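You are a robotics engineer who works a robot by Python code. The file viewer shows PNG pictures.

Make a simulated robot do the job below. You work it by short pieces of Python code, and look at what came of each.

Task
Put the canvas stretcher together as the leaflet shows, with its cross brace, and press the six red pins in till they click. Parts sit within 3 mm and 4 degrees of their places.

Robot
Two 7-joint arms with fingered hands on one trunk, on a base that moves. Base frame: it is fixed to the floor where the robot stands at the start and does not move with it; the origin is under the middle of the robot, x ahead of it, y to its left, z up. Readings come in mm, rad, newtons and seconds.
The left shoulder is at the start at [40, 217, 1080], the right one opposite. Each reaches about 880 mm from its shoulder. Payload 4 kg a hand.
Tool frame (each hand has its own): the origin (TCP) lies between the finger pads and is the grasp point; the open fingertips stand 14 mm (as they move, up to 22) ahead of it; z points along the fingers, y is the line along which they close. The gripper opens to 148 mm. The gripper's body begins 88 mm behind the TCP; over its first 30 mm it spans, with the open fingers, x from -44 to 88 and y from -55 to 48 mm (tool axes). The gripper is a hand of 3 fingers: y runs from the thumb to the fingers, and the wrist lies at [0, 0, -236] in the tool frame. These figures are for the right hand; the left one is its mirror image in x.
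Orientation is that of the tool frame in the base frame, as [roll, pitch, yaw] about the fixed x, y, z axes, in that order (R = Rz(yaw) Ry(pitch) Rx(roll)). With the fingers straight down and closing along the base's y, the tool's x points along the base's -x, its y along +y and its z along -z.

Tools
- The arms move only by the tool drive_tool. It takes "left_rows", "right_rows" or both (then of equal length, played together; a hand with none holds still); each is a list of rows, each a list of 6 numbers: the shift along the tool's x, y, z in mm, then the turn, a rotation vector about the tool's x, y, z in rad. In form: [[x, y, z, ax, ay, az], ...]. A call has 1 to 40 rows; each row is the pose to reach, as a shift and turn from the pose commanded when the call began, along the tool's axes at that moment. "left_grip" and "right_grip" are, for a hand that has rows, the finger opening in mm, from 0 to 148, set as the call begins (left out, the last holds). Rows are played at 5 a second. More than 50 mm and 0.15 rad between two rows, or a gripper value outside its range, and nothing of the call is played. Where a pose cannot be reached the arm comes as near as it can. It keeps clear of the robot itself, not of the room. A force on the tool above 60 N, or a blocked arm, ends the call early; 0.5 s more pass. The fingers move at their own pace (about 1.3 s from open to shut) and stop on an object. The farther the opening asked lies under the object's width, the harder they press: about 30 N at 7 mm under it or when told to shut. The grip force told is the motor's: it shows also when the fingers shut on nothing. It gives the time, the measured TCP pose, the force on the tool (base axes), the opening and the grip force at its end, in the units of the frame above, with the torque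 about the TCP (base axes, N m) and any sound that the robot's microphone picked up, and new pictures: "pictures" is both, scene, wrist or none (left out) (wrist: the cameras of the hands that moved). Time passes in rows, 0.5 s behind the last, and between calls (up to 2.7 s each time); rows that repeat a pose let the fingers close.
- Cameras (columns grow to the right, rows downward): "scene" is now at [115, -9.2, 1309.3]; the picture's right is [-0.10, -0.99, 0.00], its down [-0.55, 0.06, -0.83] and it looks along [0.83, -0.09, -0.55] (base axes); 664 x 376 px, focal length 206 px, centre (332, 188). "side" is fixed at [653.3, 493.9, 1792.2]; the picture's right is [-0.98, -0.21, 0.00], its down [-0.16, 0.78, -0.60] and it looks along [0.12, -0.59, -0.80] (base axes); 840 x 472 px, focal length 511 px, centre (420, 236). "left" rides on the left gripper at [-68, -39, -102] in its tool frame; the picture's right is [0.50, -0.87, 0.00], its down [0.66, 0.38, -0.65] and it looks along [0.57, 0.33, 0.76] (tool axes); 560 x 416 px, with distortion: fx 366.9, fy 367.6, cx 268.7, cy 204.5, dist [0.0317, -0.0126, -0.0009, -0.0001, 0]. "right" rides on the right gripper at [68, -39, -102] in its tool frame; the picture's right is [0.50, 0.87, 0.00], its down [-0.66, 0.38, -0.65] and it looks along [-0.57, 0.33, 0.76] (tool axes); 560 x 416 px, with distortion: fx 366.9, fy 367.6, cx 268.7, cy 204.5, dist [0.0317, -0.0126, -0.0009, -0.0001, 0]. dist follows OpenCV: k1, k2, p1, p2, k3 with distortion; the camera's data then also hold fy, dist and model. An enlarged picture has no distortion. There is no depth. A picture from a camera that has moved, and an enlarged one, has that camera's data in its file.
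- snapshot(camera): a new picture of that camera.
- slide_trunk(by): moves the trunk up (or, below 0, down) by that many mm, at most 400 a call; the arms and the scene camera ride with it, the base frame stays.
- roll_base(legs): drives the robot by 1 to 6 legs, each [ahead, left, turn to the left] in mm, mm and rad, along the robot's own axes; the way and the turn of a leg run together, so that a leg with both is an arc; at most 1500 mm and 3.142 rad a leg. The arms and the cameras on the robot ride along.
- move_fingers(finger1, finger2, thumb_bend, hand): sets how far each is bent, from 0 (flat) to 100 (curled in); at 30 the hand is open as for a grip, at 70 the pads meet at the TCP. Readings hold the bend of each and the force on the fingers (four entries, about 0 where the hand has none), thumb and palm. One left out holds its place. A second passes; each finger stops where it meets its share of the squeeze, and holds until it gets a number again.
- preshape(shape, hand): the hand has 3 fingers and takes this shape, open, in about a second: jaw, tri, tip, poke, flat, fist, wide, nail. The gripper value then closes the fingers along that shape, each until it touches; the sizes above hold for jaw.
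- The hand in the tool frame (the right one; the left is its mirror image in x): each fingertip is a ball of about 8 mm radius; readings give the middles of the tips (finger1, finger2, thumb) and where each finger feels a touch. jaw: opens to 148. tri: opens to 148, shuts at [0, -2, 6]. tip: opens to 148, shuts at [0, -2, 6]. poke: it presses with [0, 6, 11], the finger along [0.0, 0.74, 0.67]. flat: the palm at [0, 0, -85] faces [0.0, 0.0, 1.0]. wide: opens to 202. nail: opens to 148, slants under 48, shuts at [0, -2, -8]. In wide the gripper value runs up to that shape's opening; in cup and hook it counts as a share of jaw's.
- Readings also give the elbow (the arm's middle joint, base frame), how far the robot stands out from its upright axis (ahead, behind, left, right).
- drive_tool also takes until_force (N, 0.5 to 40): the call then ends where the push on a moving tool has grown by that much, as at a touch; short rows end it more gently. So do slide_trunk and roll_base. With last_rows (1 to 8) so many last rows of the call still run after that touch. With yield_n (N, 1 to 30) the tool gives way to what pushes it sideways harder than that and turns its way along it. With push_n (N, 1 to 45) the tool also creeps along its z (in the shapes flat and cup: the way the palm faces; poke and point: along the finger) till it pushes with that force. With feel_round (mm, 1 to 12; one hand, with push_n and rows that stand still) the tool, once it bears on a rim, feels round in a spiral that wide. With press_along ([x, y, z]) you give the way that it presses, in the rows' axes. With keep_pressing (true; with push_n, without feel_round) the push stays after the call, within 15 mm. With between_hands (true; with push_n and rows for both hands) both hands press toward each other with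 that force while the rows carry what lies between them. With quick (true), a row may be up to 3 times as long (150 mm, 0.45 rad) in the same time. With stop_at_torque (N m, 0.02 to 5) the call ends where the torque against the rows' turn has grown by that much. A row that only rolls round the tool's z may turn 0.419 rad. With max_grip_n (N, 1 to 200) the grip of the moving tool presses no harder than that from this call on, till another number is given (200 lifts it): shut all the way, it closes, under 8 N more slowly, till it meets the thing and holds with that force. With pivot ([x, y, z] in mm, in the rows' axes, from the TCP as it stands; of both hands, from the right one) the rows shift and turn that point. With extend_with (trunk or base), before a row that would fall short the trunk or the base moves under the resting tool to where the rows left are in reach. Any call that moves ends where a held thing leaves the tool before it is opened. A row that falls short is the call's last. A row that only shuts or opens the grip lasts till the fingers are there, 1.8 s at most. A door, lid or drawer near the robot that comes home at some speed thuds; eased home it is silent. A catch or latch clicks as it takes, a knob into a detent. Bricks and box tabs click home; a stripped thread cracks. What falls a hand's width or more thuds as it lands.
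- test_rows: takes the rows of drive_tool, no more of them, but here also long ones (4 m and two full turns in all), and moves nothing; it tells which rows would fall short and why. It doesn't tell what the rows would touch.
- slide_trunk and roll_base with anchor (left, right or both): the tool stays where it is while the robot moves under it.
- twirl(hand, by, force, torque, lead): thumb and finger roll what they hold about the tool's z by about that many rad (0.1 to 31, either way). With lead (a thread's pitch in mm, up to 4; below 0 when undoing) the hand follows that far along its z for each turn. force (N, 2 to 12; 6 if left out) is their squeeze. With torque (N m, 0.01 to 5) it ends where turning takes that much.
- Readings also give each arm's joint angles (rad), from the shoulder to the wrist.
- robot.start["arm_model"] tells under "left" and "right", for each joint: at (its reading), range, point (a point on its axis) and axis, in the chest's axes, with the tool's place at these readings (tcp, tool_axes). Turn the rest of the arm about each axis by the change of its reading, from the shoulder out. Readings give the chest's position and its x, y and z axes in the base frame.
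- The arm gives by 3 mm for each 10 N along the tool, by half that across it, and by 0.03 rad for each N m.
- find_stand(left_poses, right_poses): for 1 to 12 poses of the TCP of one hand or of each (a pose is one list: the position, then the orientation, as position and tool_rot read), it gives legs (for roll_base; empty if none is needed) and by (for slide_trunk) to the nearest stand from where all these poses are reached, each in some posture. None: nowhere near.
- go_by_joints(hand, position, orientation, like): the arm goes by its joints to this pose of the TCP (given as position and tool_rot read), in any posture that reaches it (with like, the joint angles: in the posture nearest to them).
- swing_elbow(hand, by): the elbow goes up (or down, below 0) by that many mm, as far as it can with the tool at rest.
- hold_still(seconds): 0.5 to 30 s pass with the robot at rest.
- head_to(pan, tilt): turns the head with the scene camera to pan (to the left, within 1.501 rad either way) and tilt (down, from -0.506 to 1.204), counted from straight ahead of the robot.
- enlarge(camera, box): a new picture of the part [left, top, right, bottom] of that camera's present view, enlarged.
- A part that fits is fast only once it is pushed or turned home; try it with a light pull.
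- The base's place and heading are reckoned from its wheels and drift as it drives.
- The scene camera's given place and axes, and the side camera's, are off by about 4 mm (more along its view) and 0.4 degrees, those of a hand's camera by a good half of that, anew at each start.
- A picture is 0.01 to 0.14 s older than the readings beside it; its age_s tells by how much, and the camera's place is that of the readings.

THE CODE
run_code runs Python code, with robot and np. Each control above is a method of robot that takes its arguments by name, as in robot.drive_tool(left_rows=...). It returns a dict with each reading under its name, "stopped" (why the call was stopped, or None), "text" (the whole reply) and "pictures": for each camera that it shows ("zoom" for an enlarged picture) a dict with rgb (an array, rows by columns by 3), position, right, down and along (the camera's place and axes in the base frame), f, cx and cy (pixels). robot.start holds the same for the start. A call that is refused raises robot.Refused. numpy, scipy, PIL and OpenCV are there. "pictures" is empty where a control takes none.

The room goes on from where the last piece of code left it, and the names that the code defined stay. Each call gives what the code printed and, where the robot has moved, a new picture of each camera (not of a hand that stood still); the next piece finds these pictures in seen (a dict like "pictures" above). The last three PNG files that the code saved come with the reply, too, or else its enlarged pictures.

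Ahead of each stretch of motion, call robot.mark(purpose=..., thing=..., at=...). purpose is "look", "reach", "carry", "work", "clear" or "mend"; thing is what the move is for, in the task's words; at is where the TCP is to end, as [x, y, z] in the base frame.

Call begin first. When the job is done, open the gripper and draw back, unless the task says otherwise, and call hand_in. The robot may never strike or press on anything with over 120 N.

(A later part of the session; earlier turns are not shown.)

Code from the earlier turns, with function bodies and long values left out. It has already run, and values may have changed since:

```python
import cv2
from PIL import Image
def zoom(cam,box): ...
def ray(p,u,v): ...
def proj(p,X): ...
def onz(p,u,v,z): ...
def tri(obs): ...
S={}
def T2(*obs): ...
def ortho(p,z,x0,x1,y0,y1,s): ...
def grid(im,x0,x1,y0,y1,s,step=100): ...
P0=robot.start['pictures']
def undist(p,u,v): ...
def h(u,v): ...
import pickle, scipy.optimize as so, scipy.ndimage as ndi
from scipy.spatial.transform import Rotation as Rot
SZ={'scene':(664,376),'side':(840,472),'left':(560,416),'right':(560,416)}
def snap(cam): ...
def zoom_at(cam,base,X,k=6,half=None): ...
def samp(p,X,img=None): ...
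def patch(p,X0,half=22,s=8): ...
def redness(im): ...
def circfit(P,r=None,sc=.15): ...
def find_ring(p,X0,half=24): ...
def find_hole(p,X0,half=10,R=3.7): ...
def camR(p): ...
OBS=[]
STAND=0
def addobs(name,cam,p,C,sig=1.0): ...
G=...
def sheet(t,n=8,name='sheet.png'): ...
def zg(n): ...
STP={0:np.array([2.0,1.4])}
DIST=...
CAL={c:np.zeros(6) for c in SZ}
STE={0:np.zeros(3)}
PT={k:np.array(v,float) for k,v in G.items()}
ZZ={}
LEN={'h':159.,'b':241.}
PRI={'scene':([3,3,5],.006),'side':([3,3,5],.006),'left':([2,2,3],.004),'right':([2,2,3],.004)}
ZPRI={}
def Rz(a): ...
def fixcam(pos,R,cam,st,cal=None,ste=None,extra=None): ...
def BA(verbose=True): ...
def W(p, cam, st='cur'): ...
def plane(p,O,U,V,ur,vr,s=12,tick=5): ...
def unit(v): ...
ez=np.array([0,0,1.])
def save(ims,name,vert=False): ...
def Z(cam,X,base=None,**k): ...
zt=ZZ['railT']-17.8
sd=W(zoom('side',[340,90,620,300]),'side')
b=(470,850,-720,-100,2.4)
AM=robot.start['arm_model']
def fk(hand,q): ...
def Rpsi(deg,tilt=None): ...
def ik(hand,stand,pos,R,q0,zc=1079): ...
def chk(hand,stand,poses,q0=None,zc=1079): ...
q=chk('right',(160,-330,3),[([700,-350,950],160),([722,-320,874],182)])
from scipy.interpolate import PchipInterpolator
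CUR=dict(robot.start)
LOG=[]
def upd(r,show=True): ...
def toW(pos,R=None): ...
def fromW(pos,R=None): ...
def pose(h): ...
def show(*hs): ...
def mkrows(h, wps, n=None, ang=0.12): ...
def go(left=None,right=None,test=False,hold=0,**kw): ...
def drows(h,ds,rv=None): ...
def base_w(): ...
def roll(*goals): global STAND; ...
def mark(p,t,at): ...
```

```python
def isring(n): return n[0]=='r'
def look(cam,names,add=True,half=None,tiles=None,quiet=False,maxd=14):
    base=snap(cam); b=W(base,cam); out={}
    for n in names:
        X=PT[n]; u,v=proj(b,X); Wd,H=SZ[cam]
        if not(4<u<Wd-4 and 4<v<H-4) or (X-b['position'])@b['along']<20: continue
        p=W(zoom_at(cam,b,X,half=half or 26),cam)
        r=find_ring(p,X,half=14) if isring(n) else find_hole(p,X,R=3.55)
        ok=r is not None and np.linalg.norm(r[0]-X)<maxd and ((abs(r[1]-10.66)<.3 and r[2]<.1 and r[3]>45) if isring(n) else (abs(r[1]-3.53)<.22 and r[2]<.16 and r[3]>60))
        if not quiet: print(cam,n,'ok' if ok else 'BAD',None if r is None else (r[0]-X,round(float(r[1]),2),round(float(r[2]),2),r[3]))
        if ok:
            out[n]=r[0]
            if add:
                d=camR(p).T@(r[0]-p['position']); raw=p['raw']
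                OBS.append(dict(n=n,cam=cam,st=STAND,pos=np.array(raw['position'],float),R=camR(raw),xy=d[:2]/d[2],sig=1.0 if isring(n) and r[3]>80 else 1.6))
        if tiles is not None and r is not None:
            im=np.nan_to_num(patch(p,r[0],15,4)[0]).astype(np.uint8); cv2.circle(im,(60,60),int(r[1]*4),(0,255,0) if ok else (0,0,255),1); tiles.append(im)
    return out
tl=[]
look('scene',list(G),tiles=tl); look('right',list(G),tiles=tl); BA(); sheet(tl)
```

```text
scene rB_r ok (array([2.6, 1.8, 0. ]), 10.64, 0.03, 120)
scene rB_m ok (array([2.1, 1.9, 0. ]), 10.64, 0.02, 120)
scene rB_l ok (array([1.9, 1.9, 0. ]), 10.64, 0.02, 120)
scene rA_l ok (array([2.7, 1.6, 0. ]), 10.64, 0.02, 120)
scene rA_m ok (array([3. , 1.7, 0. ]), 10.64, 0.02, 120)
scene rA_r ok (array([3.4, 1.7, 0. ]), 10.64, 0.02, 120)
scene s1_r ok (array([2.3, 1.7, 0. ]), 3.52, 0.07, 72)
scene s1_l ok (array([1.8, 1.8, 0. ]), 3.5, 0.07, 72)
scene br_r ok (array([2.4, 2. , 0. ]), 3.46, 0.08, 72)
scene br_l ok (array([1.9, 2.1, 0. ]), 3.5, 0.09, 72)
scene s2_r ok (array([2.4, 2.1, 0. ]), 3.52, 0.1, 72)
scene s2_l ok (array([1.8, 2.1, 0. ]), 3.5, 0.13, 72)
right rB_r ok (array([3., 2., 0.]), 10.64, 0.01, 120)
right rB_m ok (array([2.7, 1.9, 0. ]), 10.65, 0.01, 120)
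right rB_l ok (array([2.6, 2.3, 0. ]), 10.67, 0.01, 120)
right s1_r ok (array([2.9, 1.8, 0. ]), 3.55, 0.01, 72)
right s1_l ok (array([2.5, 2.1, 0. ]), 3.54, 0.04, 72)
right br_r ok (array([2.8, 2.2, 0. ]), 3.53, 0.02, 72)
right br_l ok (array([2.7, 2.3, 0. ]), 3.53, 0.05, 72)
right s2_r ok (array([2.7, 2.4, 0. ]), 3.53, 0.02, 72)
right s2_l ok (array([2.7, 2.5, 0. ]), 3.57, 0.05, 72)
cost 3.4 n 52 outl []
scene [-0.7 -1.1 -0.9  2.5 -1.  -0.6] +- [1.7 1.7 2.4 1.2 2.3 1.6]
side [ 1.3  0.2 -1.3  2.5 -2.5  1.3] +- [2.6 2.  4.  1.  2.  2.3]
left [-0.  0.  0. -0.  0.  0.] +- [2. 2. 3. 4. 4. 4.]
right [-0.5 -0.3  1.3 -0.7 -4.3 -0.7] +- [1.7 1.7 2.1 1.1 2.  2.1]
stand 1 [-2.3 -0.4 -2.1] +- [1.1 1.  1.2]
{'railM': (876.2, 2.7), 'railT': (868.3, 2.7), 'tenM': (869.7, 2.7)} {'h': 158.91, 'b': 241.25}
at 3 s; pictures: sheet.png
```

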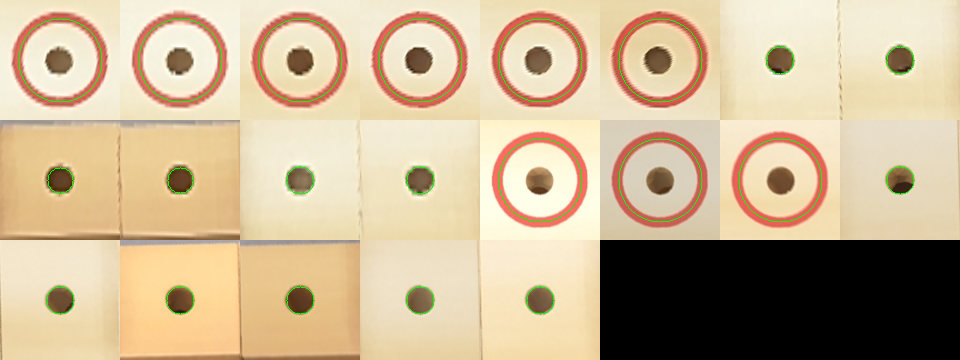

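```python
def bar(a,b):
    c=(PT[a]+PT[b])/2; u=unit(PT[a]-PT[b]); return c,u,np.degrees(np.arctan2(u[1],u[0]))
c,u,a=bar('s1_l','s1_r'); n=np.cross(ez,u)  # n points to the robot
psi=a+90; tgt=c+n*(41-29.3); print(c,a,tgt)
mark('reach','side bar',[tgt[0],tgt[1],881.5])
w=[([tgt[0]-25,tgt[1]-20,985],Rpsi(psi-12),42),([tgt[0],tgt[1],920],Rpsi(psi),28)]
go(right=w,test=True)
go(right=w,right_grip=66); show('right')
```

```text
[751.1  93.9 869.7] 91.38413208516354 [739.4  93.6 869.7]
15 rows every row is in reach
right fingertips at the last pose, as now bent (base frame): [[702.0, 23.0, 914.0], [698.0, 165.0, 914.0], [823.0, 97.0, 914.0]]
t 6.9 stopped None ["right joints allow a turn about the tool's z of: [2.793, -3.491]"]
right [741.3  91.4 919.1] psi 181.36 tilt(mrad) [ 1.7 -4. ] F [0.7, 0.4, 0.6] T [-0.03, 0.01, 0.02] gap 66.3 0.0 
   tips [[35.4, 21.0, 5.6], [-35.7, 21.6, 6.9], [0.2, -40.1, 5.8]] ff [0.0, 0.0, 0.0, 0.1, 0.0, 0.0] q [1.785, 0.185, -1.679, 1.312, -1.963, 1.899, 0.559]
at 7 s; pictures: scene, right, side
```

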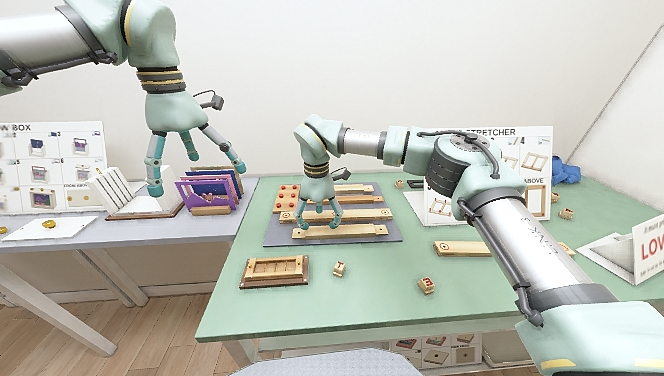

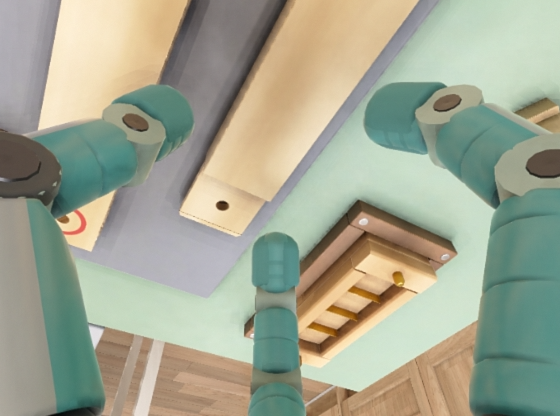

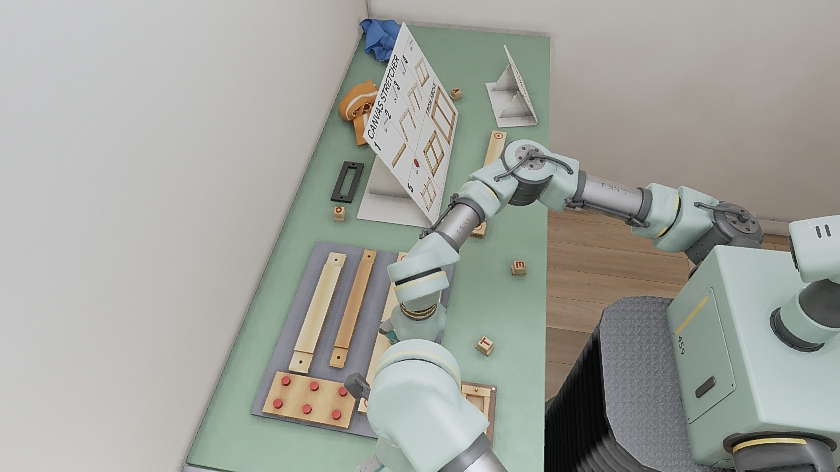

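```python
look('right',['s1_l','rB_l']); look('scene',list(G),quiet=True); BA(); show('right')
def tipsW(h):
    p,R=pose(h); return p+np.array(CUR[h+'_fingertips'])@R.T
def overlay(p,circ=(),lines=(),k=2):
    im=cv2.resize(p['rgb'],None,fx=k,fy=k,interpolation=cv2.INTER_CUBIC)
    for X,r in circ:
        d=unit(X-p['position']); a=unit(np.cross(d,[0.1,0.2,1])); b=np.cross(d,a); t=np.linspace(0,2*np.pi,40)[:,None]
        cv2.polylines(im,[np.int32(proj(p,X+r*(a*np.cos(t)+b*np.sin(t)))*k)],True,(255,0,0),1)
    for L in lines:
        L=np.array(L,float); L=np.vstack([np.linspace(L[i],L[i+1],8) for i in range(len(L)-1)])
        cv2.polylines(im,[np.int32(proj(p,L)*k)],False,(0,0,255),1)
    return im
def rect(a,b,hw,e,z):
    u=unit(np.array(b)-a); n=np.cross(ez,u); A=np.array([*a[:2],z]);B=np.array([*b[:2],z])
    return [A-e*u+hw*n,B+e*u+hw*n,B+e*u-hw*n,A-e*u-hw*n,A-e*u+hw*n]
L=[rect(PT['s1_l'],PT['s1_r'],19,-19,ZZ['railM']),rect(PT['rB_l'],PT['rB_r'],19,19,ZZ['railM'])]
T=tipsW('right'); print(T)
save([overlay(W(snap('right'),'right'),[(t,8) for t in T],L)],'a.png')
save([overlay(Z('scene',pose('right')[0]),[(t,8) for t in T],L)],'b.png')
```

```text
right s1_l BAD (array([7.8, 4.7, 0. ]), 3.31, 0.27, 72)
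right rB_l ok (array([ 0.5, -3.4,  0. ]), 10.63, 0.01, 48)
cost 4.4 n 60 outl []
scene [ 0.3 -1.3  0.1  2.7 -0.7 -0.5] +- [1.  1.7 1.9 1.1 2.3 1.6]
side [-0.2 -0.3 -1.7  2.9 -3.   1.7] +- [1.9 1.8 4.  0.9 1.9 2.2]
left [ 0. -0.  0. -0. -0.  0.] +- [2. 2. 3. 4. 4. 4.]
right [-2.2 -0.2  1.8 -0.5 -4.8 -0.5] +- [0.9 1.4 1.6 1.1 2.  2.1]
stand 1 [-1.9 -0.4 -1.8] +- [1.  1.  1.1]
{'railM': (874.8, 2.4), 'railT': (866.9, 2.4), 'tenM': (868.3, 2.4)} {'h': 159.3, 'b': 241.82}
right [741.7  91.6 919.1] psi 181.37 tilt(mrad) [ 1.7 -4. ] F [0.7, 0.4, 0.6] T [-0.03, 0.01, 0.02] gap 66.3 0.0 
   tips [[35.4, 21.0, 5.6], [-35.7, 21.6, 6.9], [0.2, -40.1, 5.8]] ff [0.0, 0.0, 0.0, 0.1, 0.0, 0.0] q [1.785, 0.185, -1.679, 1.312, -1.963, 1.899, 0.559]
[[721.6  55.6 913.6]
 [719.3 126.7 912. ]
 [781.8  92.3 913.4]]
code17:12: RuntimeWarning: invalid value encountered in cast
  cv2.polylines(im,[np.int32(proj(p,L)*k)],False,(0,0,255),1)
at 7 s; pictures: a.png, b.png
```

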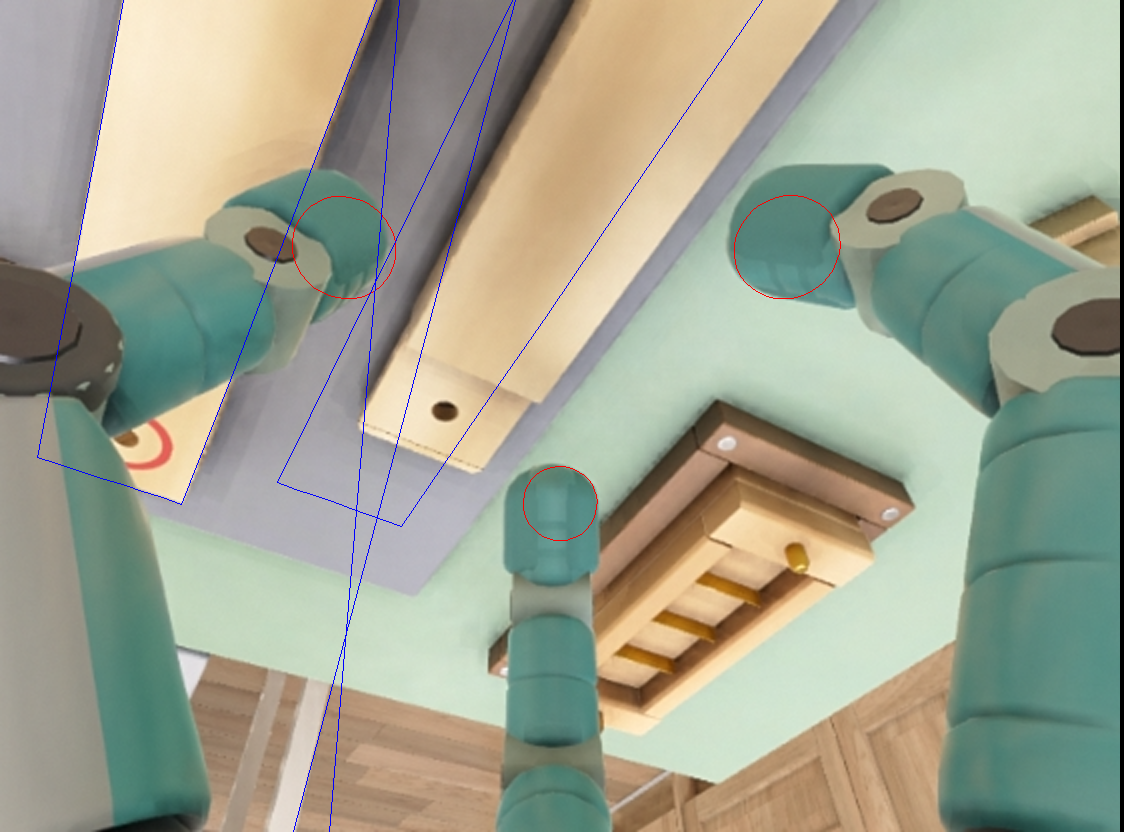

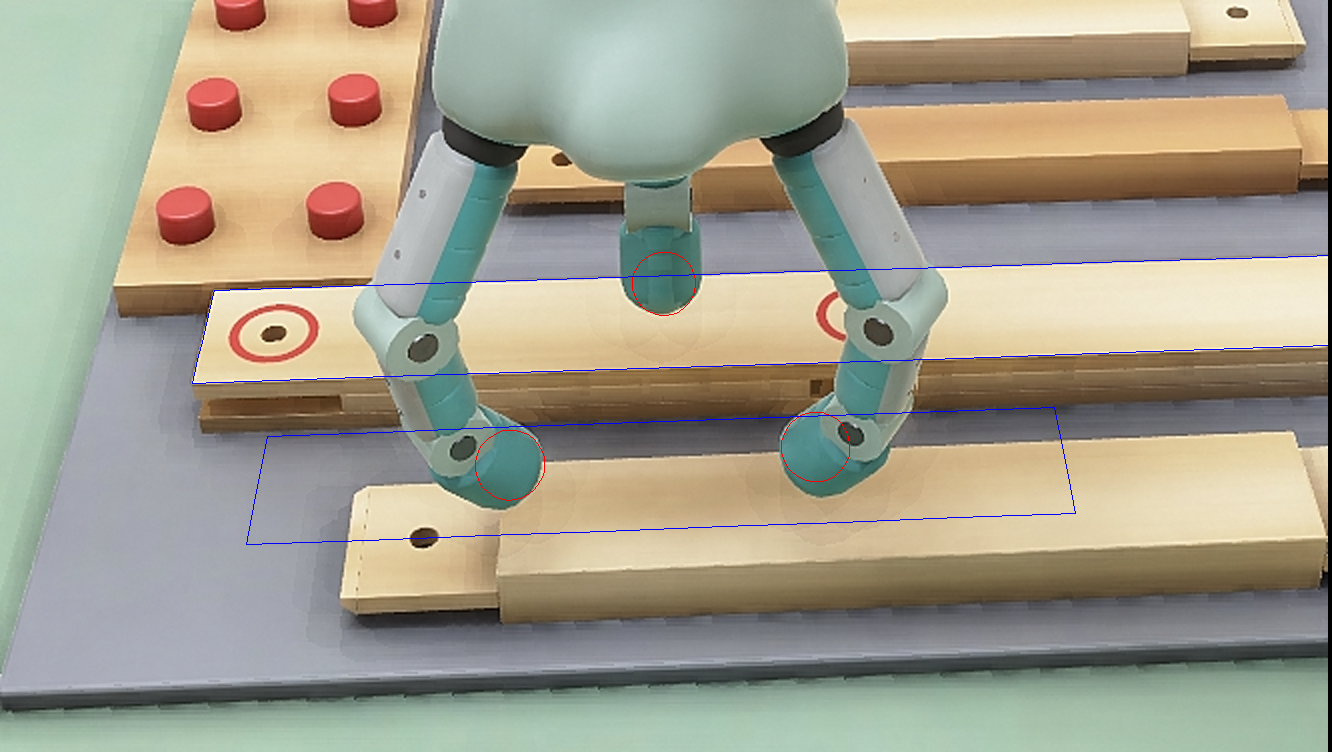

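```python
ps=Z('scene',pose('right')[0])
g=onz(ps,424/2,538/2,ZZ['tenM']); print(g, g-PT['s1_l'])
PT['s1_l2']=g; PT['s1_r2']=g+PT['s1_r']-PT['s1_l']; DIST.append(('s1_l2','s1_r2','b'))
tl=[]
o=look('scene',['s1_l2','s1_r2'],tiles=tl); PT.update(o)
look('right',['s1_l2'],tiles=tl); look('side',['s1_r2'],tiles=tl)
print(look('scene',[k for k in G if not k.startswith('s1')],add=False))
BA(); print(PT['s1_l2'],PT['s1_r2'],bar('s1_l2','s1_r2'))
L=[rect(PT['s1_l2'],PT['s1_r2'],19,-19,ZZ['railM']),rect(PT['rB_l'],PT['rB_r'],19,19,ZZ['railM'])]
save([overlay(Z('scene',PT['rB_m'],k=4),[(t,8) for t in tipsW('right')],L)],'b.png')
```

```text
[739.4 152.5 868.3] [-11.2 -61.3   0. ]
scene s1_l2 ok (array([-0. ,  0.1,  0. ]), 3.54, 0.08, 72)
scene s1_r2 ok (array([ 1.4, -0. ,  0. ]), 3.56, 0.05, 72)
right s1_l2 ok (array([-0.1, -0.4,  0. ]), 3.59, 0.04, 72)
side s1_r2 BAD (array([ 10.1, -10.4,   0. ]), 3.46, 0.24, 72)
scene rB_r ok (array([0. , 0.1, 0. ]), 10.67, 0.03, 120)
scene rB_m BAD (array([-0.1,  0.1,  0. ]), 10.68, 0.02, 37)
scene rB_l ok (array([0. , 0.1, 0. ]), 10.66, 0.02, 120)
scene rA_l ok (array([-0. ,  0.1,  0. ]), 10.67, 0.02, 120)
scene rA_m BAD None
scene rA_r ok (array([0. , 0.1, 0. ]), 10.66, 0.02, 60)
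scene br_r ok (array([0.1, 0.1, 0. ]), 3.52, 0.11, 72)
scene br_l ok (array([-0., -0.,  0.]), 3.57, 0.11, 72)
scene s2_r ok (array([0. , 0.1, 0. ]), 3.41, 0.1, 72)
scene s2_l BAD (array([-4.6, -3.9,  0. ]), 3.54, 0.37, 72)
{'rB_r': array([ 816.6, -118.8,  874.8]), 'rB_l': array([810. , 199.8, 874.8]), 'rA_l': array([ 678.3, -248.9,  866.9]), 'rA_r': array([ 665.2, -567.2,  866.9]), 'br_r': array([ 900.5, -115.2,  868.3]), 'br_l': array([894.7, 126.4, 868.3]), 's2_r': array([968.8, -91.5, 868.3])}
cost 4.5 n 63 outl []
scene [ 0.4 -1.4  0.4  2.7 -0.7 -0.5] +- [0.9 1.6 1.5 1.1 2.3 1.6]
side [-0.1 -0.4 -1.   2.8 -3.   1.7] +- [1.8 1.7 2.9 0.9 1.8 2.2]
left [-0. -0.  0.  0. -0. -0.] +- [2. 2. 3. 4. 4. 4.]
right [-2.3 -0.1  1.9 -0.5 -4.8 -0.5] +- [0.8 1.4 1.5 1.1 2.  2. ]
stand 1 [-2.  -0.5 -1.9] +- [0.7 0.9 1.1]
{'railM': (875.1, 2.1), 'railT': (867.1, 2.1), 'tenM': (868.6, 2.1)} {'h': 159.18, 'b': 241.64}
[739.2 152.1 868.6] [746.5 -89.4 868.6] (array([742.8,  31.3, 868.6]), array([-0.,  1.,  0.]), np.float64(91.72599070641527))
at 7 s; pictures: b.png
```

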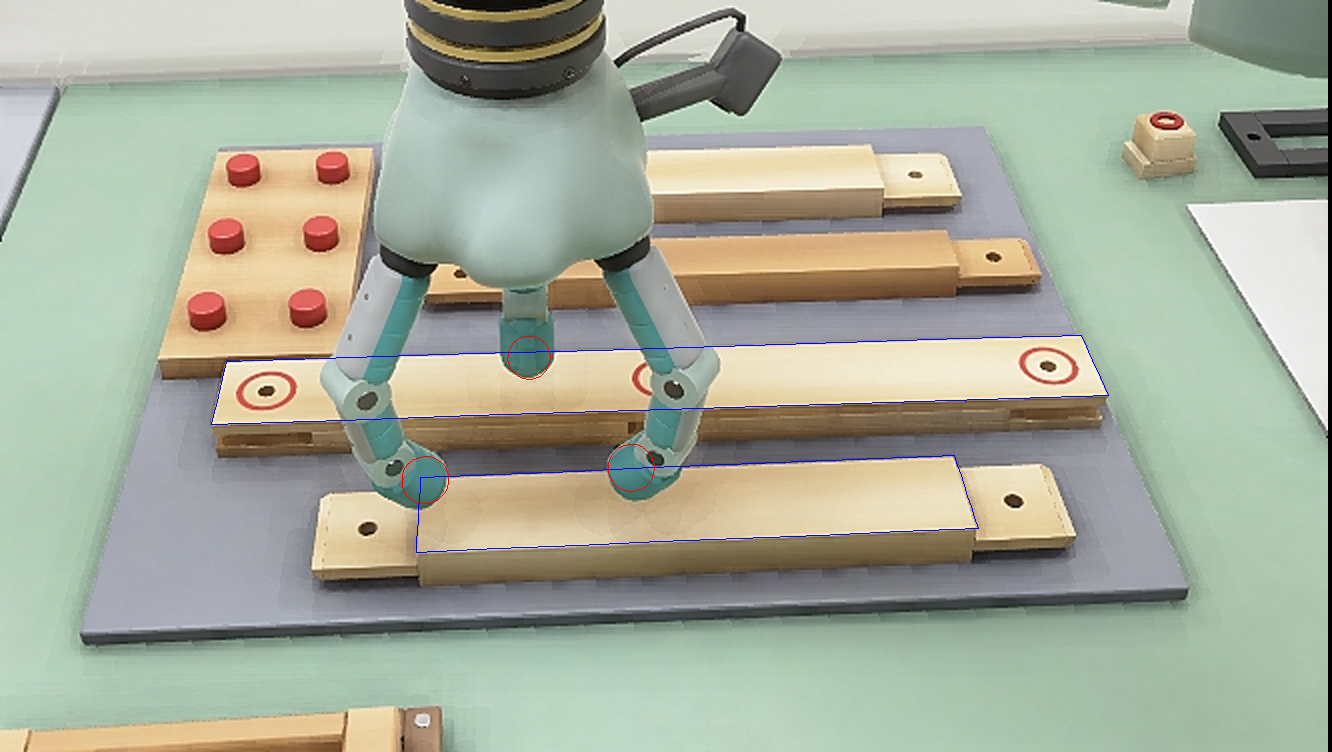

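```python
p,R=pose('right'); hc=W(snap('right'),'right')
ims=[plane(hc,p,-R[:,1],ez,(10,90),(-25,55),7)]
d=R@np.array([np.cos(np.pi/6),np.sin(np.pi/6),0])
ims.append(plane(Z('scene',p),p,d,ez,(10,90),(-25,55),7))
save(ims,'a.png')
```

```text
at 7 s; pictures: a.png
```

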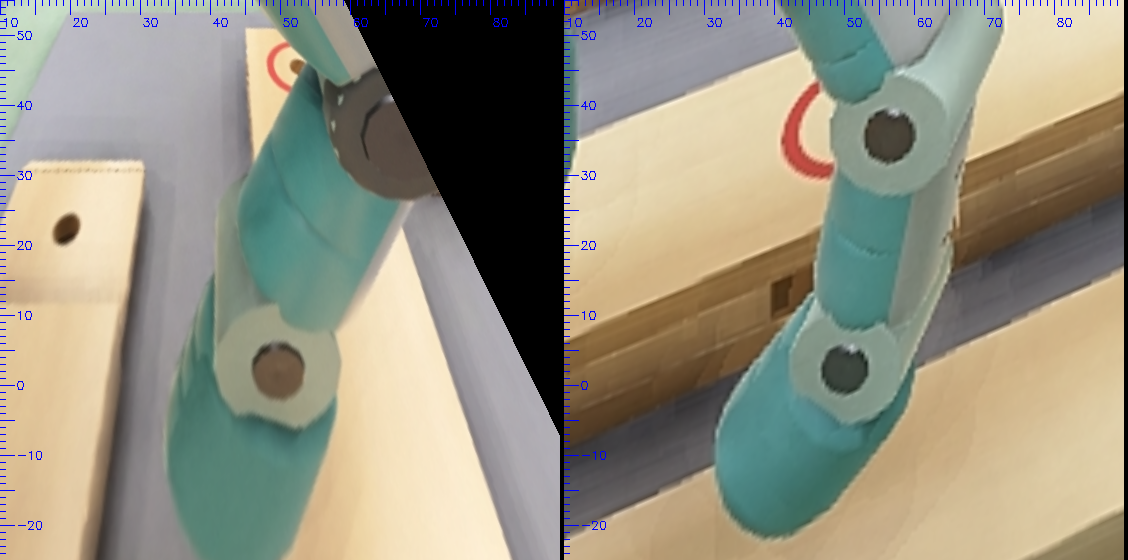

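```python
c,u,a=bar('s1_l2','s1_r2'); n=np.cross(ez,u); tgt=c+n*9.6; psi=a+90
mark('reach','side bar',[tgt[0],tgt[1],873])
go(right=[([tgt[0],tgt[1]+6,905],Rpsi(psi),25),([tgt[0],tgt[1],894],Rpsi(psi),10)]); show('right')
look('right',['s1_l2','rB_l']); 
print(tgt)
```

```text
t 8.4 stopped None ["right joints allow a turn about the tool's z of: [2.793, -3.665]"]
right [730.6  32.1 894.9] psi 181.89 tilt(mrad) [-1.7  1.9] F [-0.5, -0.6, -0.3] T [0.01, -0.01, 0.01] gap 66.3 0.1 
   tips [[35.4, 21.0, 5.6], [-35.7, 21.6, 6.9], [0.2, -40.1, 5.8]] ff [0.0, 0.0, 0.1, 0.0, 0.1, 0.1] q [1.754, 0.361, -1.686, 1.511, -1.984, 1.85, 0.593]
right s1_l2 ok (array([-3.2,  1.3,  0. ]), 3.55, 0.04, 72)
[733.2  31.1 868.6]
at 8 s; pictures: scene, right, side, 145_zoom.png
```

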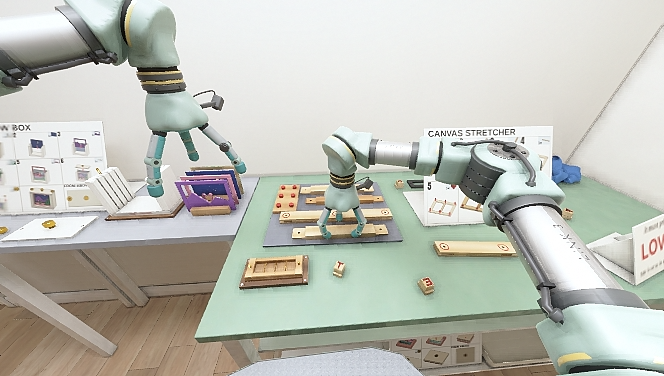

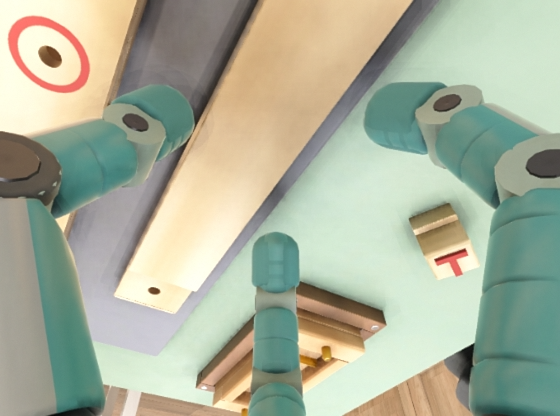

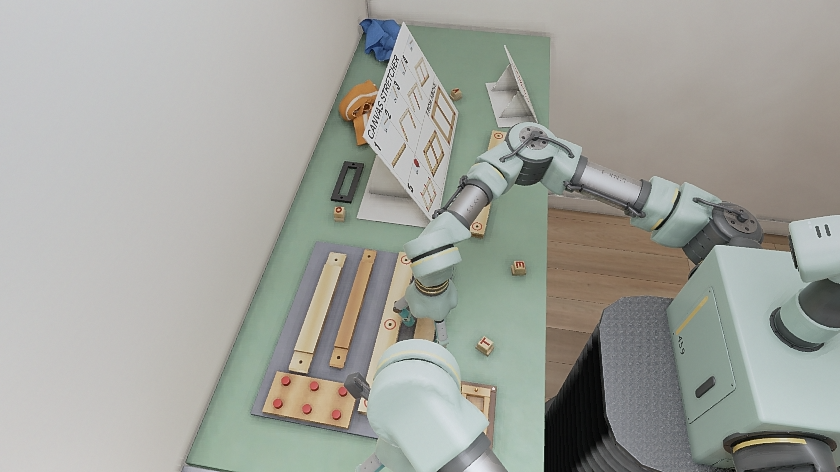

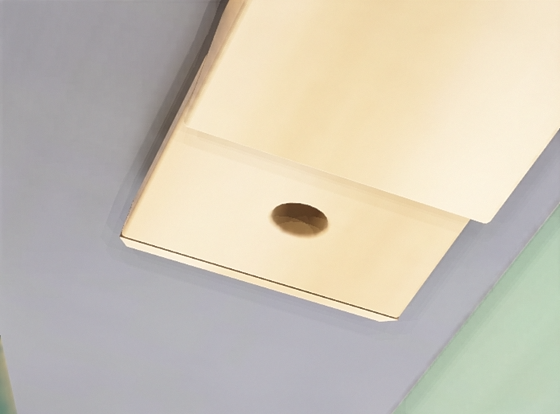

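```python
np.set_printoptions(precision=2,suppress=True,linewidth=160)
vs=[]
for o in OBS:
    if o['cam']=='right' and not any(np.allclose(o['pos'],v['pos']) for v in vs): vs.append(o)
reads=[robot.start]+LOG
for v,r in zip(vs,reads):
    R=Rot.from_euler('xyz',r['right_tool_rot']).as_matrix(); p=np.array(r['right_position'])
    print(R.T@(v['pos']-p), Rot.from_matrix(R.T@v['R']).as_rotvec()*1e3)
    t,Rq,_,_=fk('right',np.array(r['right_joint angles'])); Rc=np.array(r['chest axes']).T
    print('   model-read',np.array(r['chest position'])+Rc@t-p, Rot.from_matrix(Rc@Rq@R.T).as_rotvec()*1e3, r['chest position'], r['chest axes'][2])
print([ (o['st'],o['pos']) for o in OBS if o['cam']=='scene' and o['n']=='rB_r'])
look('right',['rB_m'])
p,R=pose('right'); 
T=tipsW('right'); print(T)
L=[rect(PT['s1_l2'],PT['s1_r2'],19,-19,ZZ['railM']),rect(PT['rB_l'],PT['rB_r'],19,19,ZZ['railM'])]
save([overlay(Z('scene',p),[(t,8) for t in T],L)],'b.png')
```

```text
[  66.55  -37.14 -102.43] [-643.73 -373.45 1001.75]
   model-read [-2.81  1.71  1.48] [ 0.59 -4.68 -1.66] [5.1, 0.9, 1078.9] [0.0043, 0.0001, 1.0]
[  67.39  -39.11 -101.34] [-644.16 -374.19 1000.13]
   model-read [-6.12 -0.72  0.86] [-1.91 -4.46  0.88] [195.6, 69.4, 1079.1] [0.0038, 0.0003, 1.0]
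[  67.77  -40.34 -101.87] [-644.86 -371.43 1003.3 ]
   model-read [-3.9   0.01  2.66] [-0.34  0.21 -4.74] [198.5, 71.2, 1079.2] [0.0049, 0.0012, 1.0]
[  68.36  -38.07 -103.6 ] [-644.57 -372.8  1001.89]
   model-read [-3.13 -0.21  4.18] [ 1.48 -3.83 -1.47] [198.6, 70.9, 1079.2] [0.005, 0.0009, 1.0]
[(0, array([ 115. ,   -9.2, 1309.3])), (1, array([ 307.6,   69.3, 1309.4])), (1, array([ 309.1,   70.5, 1309.3]))]
right rB_m ok (array([-2.68,  0.79,  0.  ]), 10.75, 0.01, 115)
[[710.75  -3.98 889.26]
 [707.81  67.07 888.11]
 [770.66  33.22 889.04]]
at 8 s; pictures: b.png
```

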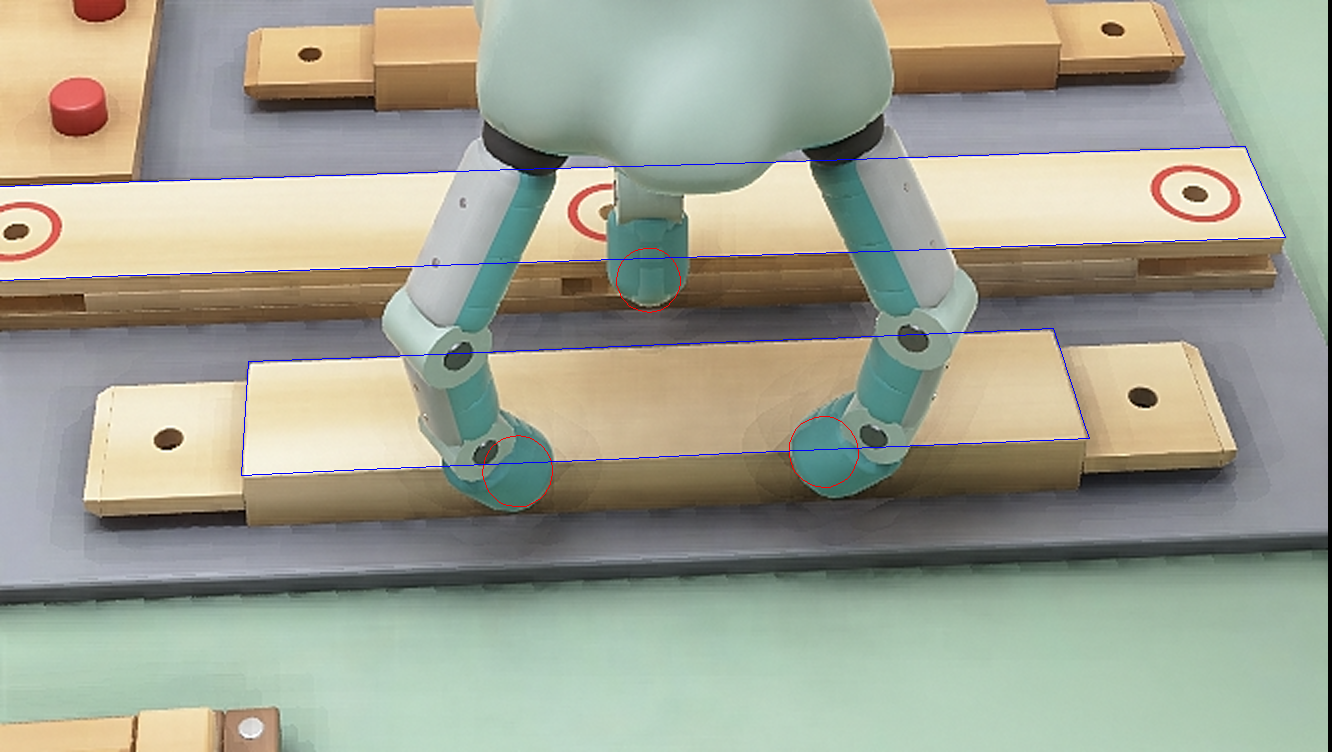

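```python
r=robot.snapshot(camera='right'); print(r.keys()); print(r['text']); print({k:v for k,v in r['pictures']['right'].items() if k!='rgb'})
print({k:v for k,v in seen['right'].items() if k!='rgb'})
print({k:v for k,v in seen['scene'].items() if k!='rgb'})
for v in vs: print(v['pos'],Rot.from_matrix(v['R']).as_euler('xyz')*1e3)
for r in reads: print(r['right_position'],r['right_tool_rot'],r['left_position'],r['left_tool_rot'],r['robot x, y, heading'],r['chest axes'][0])
```

```text
dict_keys(['stopped', 'text', 'taken', 'pictures'])
taken
{'position': array([773.3, -33.6, 998.3]), 'right': array([-0.85, -0.53,  0.  ]), 'down': array([-0.4 ,  0.64,  0.66]), 'along': array([-0.35,  0.56, -0.76]), 'f': 366.9, 'cx': 268.7, 'cy': 204.5, 'fy': 367.6, 'dist': array([ 0.03, -0.01, -0.  , -0.  ,  0.  ]), 'model': 'radial', 'age_s': 0.05}
{'position': array([773.3, -33.6, 998.3]), 'right': array([-0.85, -0.53,  0.  ]), 'down': array([-0.4 ,  0.64,  0.66]), 'along': array([-0.35,  0.56, -0.76]), 'f': 366.9, 'cx': 268.7, 'cy': 204.5, 'fy': 367.6, 'dist': array([ 0.03, -0.01, -0.  , -0.  ,  0.  ]), 'model': 'radial', 'age_s': 0.05}
{'position': array([ 309.2,   70.1, 1309.3]), 'right': array([-0.03, -1.  ,  0.  ]), 'down': array([-0.56,  0.01, -0.83]), 'along': array([ 0.83, -0.02, -0.56]), 'f': 205.8, 'cx': 332.0, 'cy': 188.0, 'age_s': 0.042}
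[ 282.3 -194.2 1240.4] [2430.75   -1.28 2091.58]
[ 488.7 -103.7 1240.2] [2429.8    -2.62 2168.01]
[ 785.5   26.7 1021.3] [ 2434.21    -2.08 -2594.09]
[773.3 -33.6 998.3] [ 2426.91    -0.21 -2584.27]
[348.7, -157.0, 1137.9] [3.14, -0.002, 3.14] [517.3, 225.3, 1108.1] [3.14, -0.003, 3.141] [2.0, 1.4, -0.004] [1.0, 0.0, -0.0043]
[552.7, -59.4, 1138.8] [3.138, -0.003, -3.068] [690.6, 333.4, 1107.7] [3.141, -0.003, -3.067] [192.7, 67.3, 0.072] [0.9972, 0.0753, -0.0038]
[743.6, 93.0, 919.1] [-3.14, -0.004, -1.545] [690.4, 334.2, 1107.1] [-3.14, -0.003, -3.067] [192.7, 67.3, 0.072] [0.9971, 0.0754, -0.005]
[732.7, 33.6, 894.9] [3.14, 0.002, -1.536] [690.5, 333.8, 1107.1] [3.141, -0.003, -3.067] [192.7, 67.3, 0.072] [0.9971, 0.0754, -0.0051]
at 8 s; pictures: none, as the robot has not moved
```

```python
t=robot.test_rows(right_rows=[[0,0,0,0,0,0]]); print(t)
R=Rot.from_euler('xyz',CUR['right_tool_rot']).as_matrix()
print(np.array(CUR['right_position'])+np.array(CUR['right_fingertips'])@R.T)
print(fromW([733.2,31.1,894]))
```

```text
{'stopped': None, 'text': 'every row is in reach\nright fingertips at the last pose, as now bent (base frame): [[713.0, -1.0, 889.0], [711.0, 69.0, 889.0], [773.0, 36.0, 889.0]]', 'every row is in reach': '', 'right fingertips at the last pose, as now bent (base frame)': [[713.0, -1.0, 889.0], [711.0, 69.0, 889.0], [773.0, 36.0, 889.0]], 'pictures': {}}
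[[712.93  -2.5  889.26]
 [709.86  68.54 888.11]
 [772.77  34.81 889.04]]
[735.31  32.62 894.  ]
at 8 s; pictures: scene, side
```

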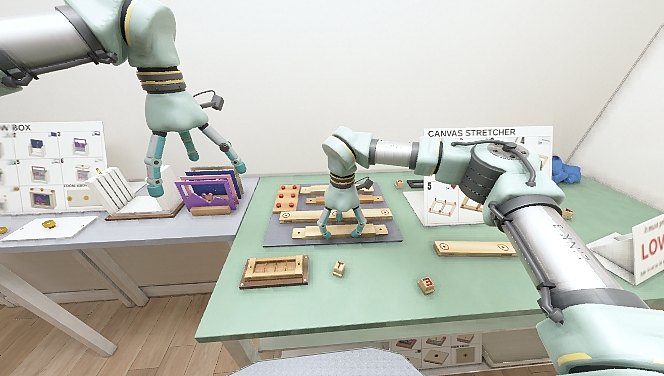

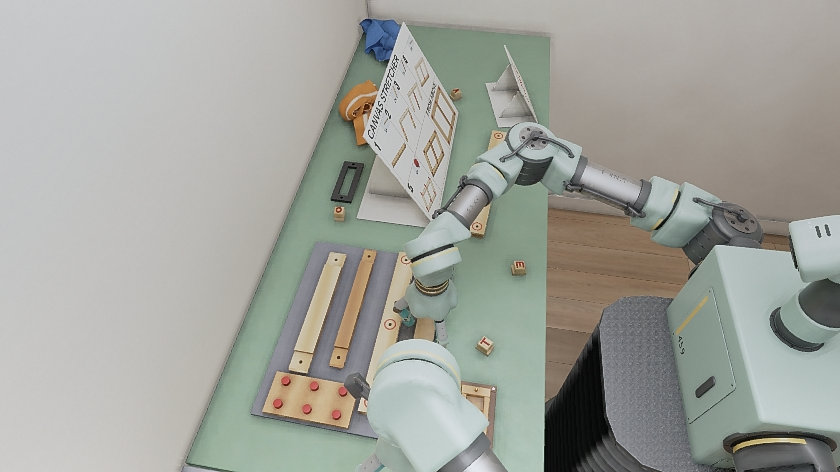

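```python
import time
rng=np.random.default_rng(0)
def cmdq(h,n=8):
    R0=Rot.from_euler('xyz',CUR[h+'_tool_rot']).as_matrix(); p0=np.array(CUR[h+'_position']); t0=np.array(CUR[h+'_fingertips'])
    hd=CUR['robot x, y, heading'][2]; D=[]
    for k in range(n):
        d=Rz(hd)@np.array([-80*(k%2),(1 if h=='left' else -1)*80*(k//2%2),90*(k//4%2)])+rng.random(3)
        row=[*(R0.T@d),0,0,[.5,-.5][(k+k//2+k//4)%2]]
        t=robot.test_rows(**{h+'_rows':[[float(v) for v in row]]})
        D.append((np.array(row),np.array(t[h+' fingertips at the last pose, as now bent (base frame)'])))
    def f(x):
        R=Rot.from_rotvec(x[3:6]*1e-3).as_matrix()@R0; t=t0+x[6:].reshape(3,3)
        return np.concatenate([((p0+x[:3]+(r[:3]+t@Rz(r[5]).T)@R.T-T)/.3).ravel() for r,T in D]+[x[6:]/.45])
    s=so.least_squares(f,np.zeros(15))
    return p0+s.x[:3],Rot.from_rotvec(s.x[3:6]*1e-3).as_matrix()@R0,s.x[:6],np.sqrt((s.fun**2).mean())
for hh in('right','left'):
    t=time.time(); c=cmdq(hh); print(hh,c[0],'cmd-read',c[2],c[3],'tilt',c[1][:2,2]*1e3,time.time()-t)
```

```text
right [733.17  34.67 895.05] cmd-read [ 0.47  1.07  0.15  1.46 -1.79 -1.96] 0.9316003057805213 tilt [0.13 3.41] 1.539092779159546
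left [ 690.22  333.59 1109.01] cmd-read [-0.28 -0.21  1.91 -1.63 -2.53  1.62] 0.8466093722457967 tilt [-0.5  -1.26] 1.6005594730377197
at 8 s; pictures: scene, side
```

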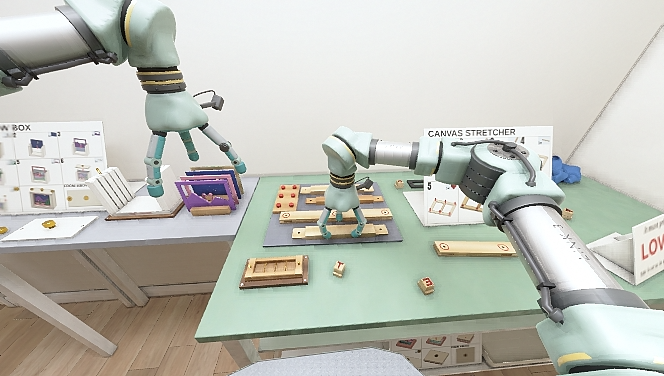

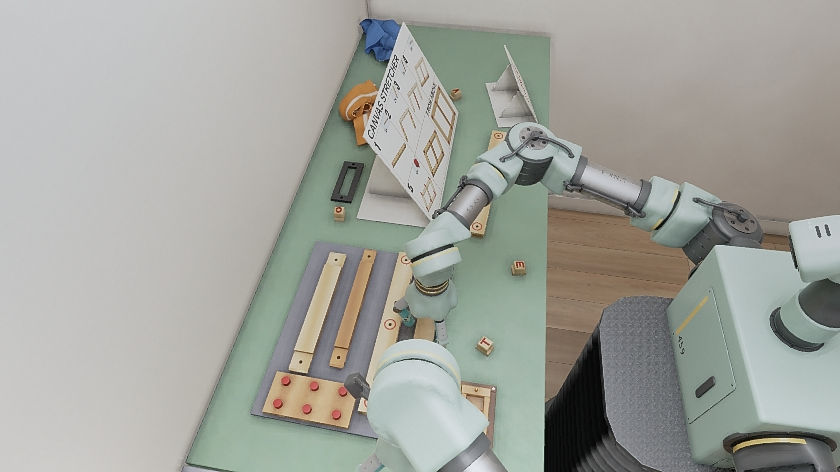

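```python
CMD={h:cmdq(h)[:2] for h in('left','right')}
Rm=Rot.from_rotvec(np.array([-644.3,-373,1001.8])*1e-3).as_matrix()
_Rl=Rot.from_euler('xyz',robot.start['left_tool_rot']).as_matrix().T@camR(P0['left'])
MOUNT={'right':(np.array([68.,-39,-102]),Rm),'left':(np.array([-68.,-39,-102]),_Rl)}
def pose(h): return toW(*CMD[h])
def rpose(h): return toW(CUR[h+'_position'],Rot.from_euler('xyz',CUR[h+'_tool_rot']).as_matrix())
def campose(h,c=None):
    p,R=c or CMD[h]; return p+R@MOUNT[h][0],R@MOUNT[h][1]
def W(p,cam,st='cur'):
    q=dict(p); raw=dict(p)
    if cam in MOUNT:
        raw['position'],Rr=campose(cam); raw['right'],raw['down'],raw['along']=Rr.T
    pos,R=fixcam(np.array(raw['position'],float),camR(raw),cam,STAND if st=='cur' else st)
    q['position']=pos; q['right'],q['down'],q['along']=R.T; q['raw']=raw; q['cam']=cam
    return q
# rewrite the last two hand views with the commanded poses
p4,R4=CMD['right']; r3=LOG[1]; Rr3=Rot.from_euler('xyz',r3['right_tool_rot']).as_matrix()
Rt=Rz(-STE[1][2])@Rpsi(psi); pt=np.array([735.31,32.62,894.])
R3=R4@(Rr3.T@Rt).T; p3=p4-R3@(Rr3.T@(pt-np.array(r3['right_position'])))
print(p3,R3[:2,2]*1e3)
v3,v4=vs[2]['pos'].copy(),vs[3]['pos'].copy()
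for o in OBS:
    if o['cam']=='right':
        if np.allclose(o['pos'],v3): o['pos'],o['R']=campose('right',(p3,R3))
        elif np.allclose(o['pos'],v4): o['pos'],o['R']=campose('right')
        else: o['vs']=2.0
import inspect
VIEW={}
def BA(verbose=True):
    names=sorted({o['n'] for o in OBS}); zs=sorted({zg(n) for n in names}); sts=sorted({o['st'] for o in OBS if o['cam']!='side'}-{0}); cams=list(SZ)
    vk=lambda o:(o['cam'],tuple(np.round(o['pos'],1)))
    groups={}
    for o in OBS: groups.setdefault(vk(o),[]).append(o)
    x0=[];ix={}
    def add(k,v): ix[k]=slice(len(x0),len(x0)+len(v)); x0.extend(v)
    K=np.array([1,1,1,1e-3,1e-3,1e-3])
    for c in cams: add(c,CAL[c]/K)
    for s in sts: add(('s',s),STE[s]*[1,1,1e3])
    for n in names: add(('p',n),PT[n][:2])
    for z in zs: add(('z',z),[ZZ.get(z,[PT[n][2] for n in names if zg(n)==z][0])])
    for l in LEN: add(('l',l),[LEN[l]])
    for v in groups:
        if v[0]!='side': add(('v',v),VIEW.get(v,np.zeros(6)))
    def un(x):
        ste={0:np.zeros(3)}; ste.update({s:x[ix[('s',s)]]*[1,1,1e-3] for s in sts})
        return {c:x[ix[c]]*K for c in cams},ste,{n:np.array([*x[ix[('p',n)]],x[ix[('z',zg(n))]][0]]) for n in names}
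    gd={v:(np.array([q['xy'] for q in g]),np.array([q['sig'] for q in g])[:,None]) for v,g in groups.items()}
    def f(x,info=False):
        cal,ste,pt=un(x); r=[]; inf=[]
        for v,g in groups.items():
            o=g[0]; pos,R=o['pos'],o['R']
            if v[0]!='side':   # per-view slack, about the TCP for hands, in base axes
                e=x[ix[('v',v)]]; Q=Rot.from_rotvec(e[3:]*1e-3).as_matrix()
                c=pos-R@MOUNT[v[0]][1].T@MOUNT[v[0]][0] if v[0] in MOUNT else pos
                pos=c+Q@(pos-c)+e[:3]; R=Q@R
                r.append(e/(np.array([.4,.4,.3,1,1,1] if v[0]=='scene' else [.7,.7,.7,2.5,2.5,2.5])*o.get('vs',1)))
            pos,R=fixcam(pos,R,o['cam'],o['st'],cal,ste)
            D=(np.array([pt[q['n']] for q in g])-pos)@R
            e=(D[:,:2]/D[:,2:]-gd[v][0])*D[:,2:]
            sg=gd[v][1]*(0.04+D[:,2:]*{'scene':1.2e-4,'side':.5e-4}.get(o['cam'],1.5e-4))
            r.append((e/sg).ravel())
            if info: inf+=[(q['cam'],q['st'],q['n'],np.round(ee,2)) for q,ee,s in zip(g,e,sg) if abs(ee/s).max()>3]
        if info: return inf
        for c in cams: r+=[cal[c][:3]/PRI[c][0],cal[c][3:]/PRI[c][1]]
        for s in sts: r.append(ste[s]/[30,30,.05])
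        r.append([(np.linalg.norm(pt[a]-pt[b])-x[ix[('l',l)]][0])/.05 for a,b,l in DIST if a in pt and b in pt])
        r.append([(x[ix[('z',z)]][0]-m)/s for z,(m,s) in ZPRI.items() if ('z',z) in ix])
        r.append([(x[ix[('z','railM')]][0]-x[ix[('z','tenM')]][0]-6.3)/.3])
        return np.concatenate(r)
    s=so.least_squares(f,np.array(x0,float),loss='soft_l1',f_scale=2.5,max_nfev=12,ftol=1e-4)
    cal,ste,pt=un(s.x); CAL.update(cal); STE.update(ste); PT.update(pt)
    for z in zs: ZZ[z]=s.x[ix[('z',z)]][0]
    for l in LEN: LEN[l]=s.x[ix[('l',l)]][0]
    for v in groups:
        if v[0]!='side': VIEW[v]=s.x[ix[('v',v)]]
    sd=np.sqrt(np.diag(np.linalg.pinv(s.jac.T@s.jac)))
    print('cost',round(s.cost,1),'n',len(OBS),'outl',f(s.x,True),'stand',STAND,STE[STAND]*[1,1,1e3])
    if verbose:
        for c in cams: print(c,s.x[ix[c]],'+-',sd[ix[c]])
        print({z:(round(float(ZZ[z]),1),round(float(sd[ix[('z',z)]][0]),1)) for z in zs},{k:round(float(v),2) for k,v in LEN.items()})
    for h in MOUNT:
        k=(h,tuple(np.round(campose(h)[0],1)))
        if k in VIEW: print(h,'slack',VIEW[k],'read-cmd',np.array(CUR[h+'_position'])-CMD[h][0])
def drive(**kw):
    r=upd(robot.drive_tool(**kw))
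    for h in MOUNT:
        if h+'_rows' in kw:
            if r['stopped'] or any(k in kw for k in('until_force','push_n','yield_n','pivot')) or 'short' in r['text']: CMD[h]=cmdq(h)[:2]
            else:
                w=np.array(kw[h+'_rows'][-1]); p,R=CMD[h]; CMD[h]=(p+R@w[:3],R@Rot.from_rotvec(w[3:]).as_matrix())
    return r
def go(left=None,right=None,test=False,hold=0,**kw):
    w={h:x for h,x in(('left',left),('right',right)) if x is not None}
    rows={h:mkrows(h,x) for h,x in w.items()}; n=max(len(r) for r in rows.values())
    rows={h:mkrows(h,x,n) for h,x in w.items()}; n=max(len(r) for r in rows.values())+hold
    a={h+'_rows':np.vstack([r]+[r[-1:]]*(n-len(r))).tolist() for h,r in rows.items()}
    t=robot.test_rows(**a)
    if test or not t['text'].startswith('every row'): print(n,'rows',t['text']); 
    if test: return t
    if not t['text'].startswith('every row'): raise RuntimeError('not in reach')
    return drive(**a,**kw)
def show(*hs):
    for h in hs or ('left','right'):
        p,R=pose(h); pr,Rr=rpose(h)
        print(h,p,'psi %.2f'%(np.degrees(np.arctan2(R[1,1],R[0,1]))%360),'tilt',R[:2,2]*1e3,'| read-cmd',pr-p,Rot.from_matrix(Rr@R.T).as_rotvec()*1e3,'F',CUR[h+'_ft_force'],'T',CUR[h+'_ft_torque'],'gap',CUR[h+'_finger_gap'],CUR[h+'_finger_force'],'\n   tips',CUR[h+'_fingertips'],'ff',CUR[h+'_finger forces'],'q',CUR[h+'_joint angles'])
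_roll=roll
def roll(*g):
    r=_roll(*g)
    for h in MOUNT: CMD[h]=cmdq(h)[:2]
    return r
look('scene',[k for k in G if not k.startswith('s1')]+['s1_l2','s1_r2'],quiet=True)
BA(); show('right')
c,u,a=bar('s1_l2','s1_r2'); n=np.cross(ez,u); print(c,a,(tipsW('right')-c)@n)
```

```text
[741.38  94.78 920.21] [ 0.26 -2.88]
cost 12.6 n 75 outl [] stand 1 [-1.26 -0.77 -1.97]
scene [ 0.21 -1.14 -0.22  2.49 -0.7  -0.55] +- [1.14 1.65 1.67 0.83 2.28 1.56]
side [ 0.08 -0.41 -1.1   2.85 -2.96  1.6 ] +- [1.88 1.68 3.16 0.81 1.78 2.25]
left [-0. -0.  0.  0.  0. -0.] +- [2. 2. 3. 4. 4. 4.]
right [-2.54 -1.03  1.34 -0.59 -4.59 -0.55] +- [1.06 1.49 1.55 2.43 2.8  2.54]
{'railM': (875.1, 2.1), 'railT': (867.1, 2.2), 'tenM': (868.6, 2.2)} {'h': 159.2, 'b': 241.67}
right slack [-0.17 -0.27  0.9   0.13  0.01  0.14] read-cmd [-0.36 -0.82 -0.16]
right [731.74  32.59 895.06] psi 181.73 tilt [-1.43  1.08] | read-cmd [-0.36 -0.82 -0.16] [0.88 0.22 2.64] F [-0.5, -0.6, -0.3] T [0.01, -0.01, 0.01] gap 66.3 0.1 
   tips [[35.4, 21.0, 5.6], [-35.7, 21.6, 6.9], [0.2, -40.1, 5.8]] ff [0.0, 0.0, 0.1, 0.0, 0.1, 0.1] q [1.754, 0.361, -1.686, 1.511, -1.984, 1.85, 0.593]
[742.74  31.31 868.59] 91.7192410508549 [ 31.96  32.58 -29.13]
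at 8 s; pictures: scene, side, 197_zoom.png, 198_zoom.png, 199_zoom.png
```

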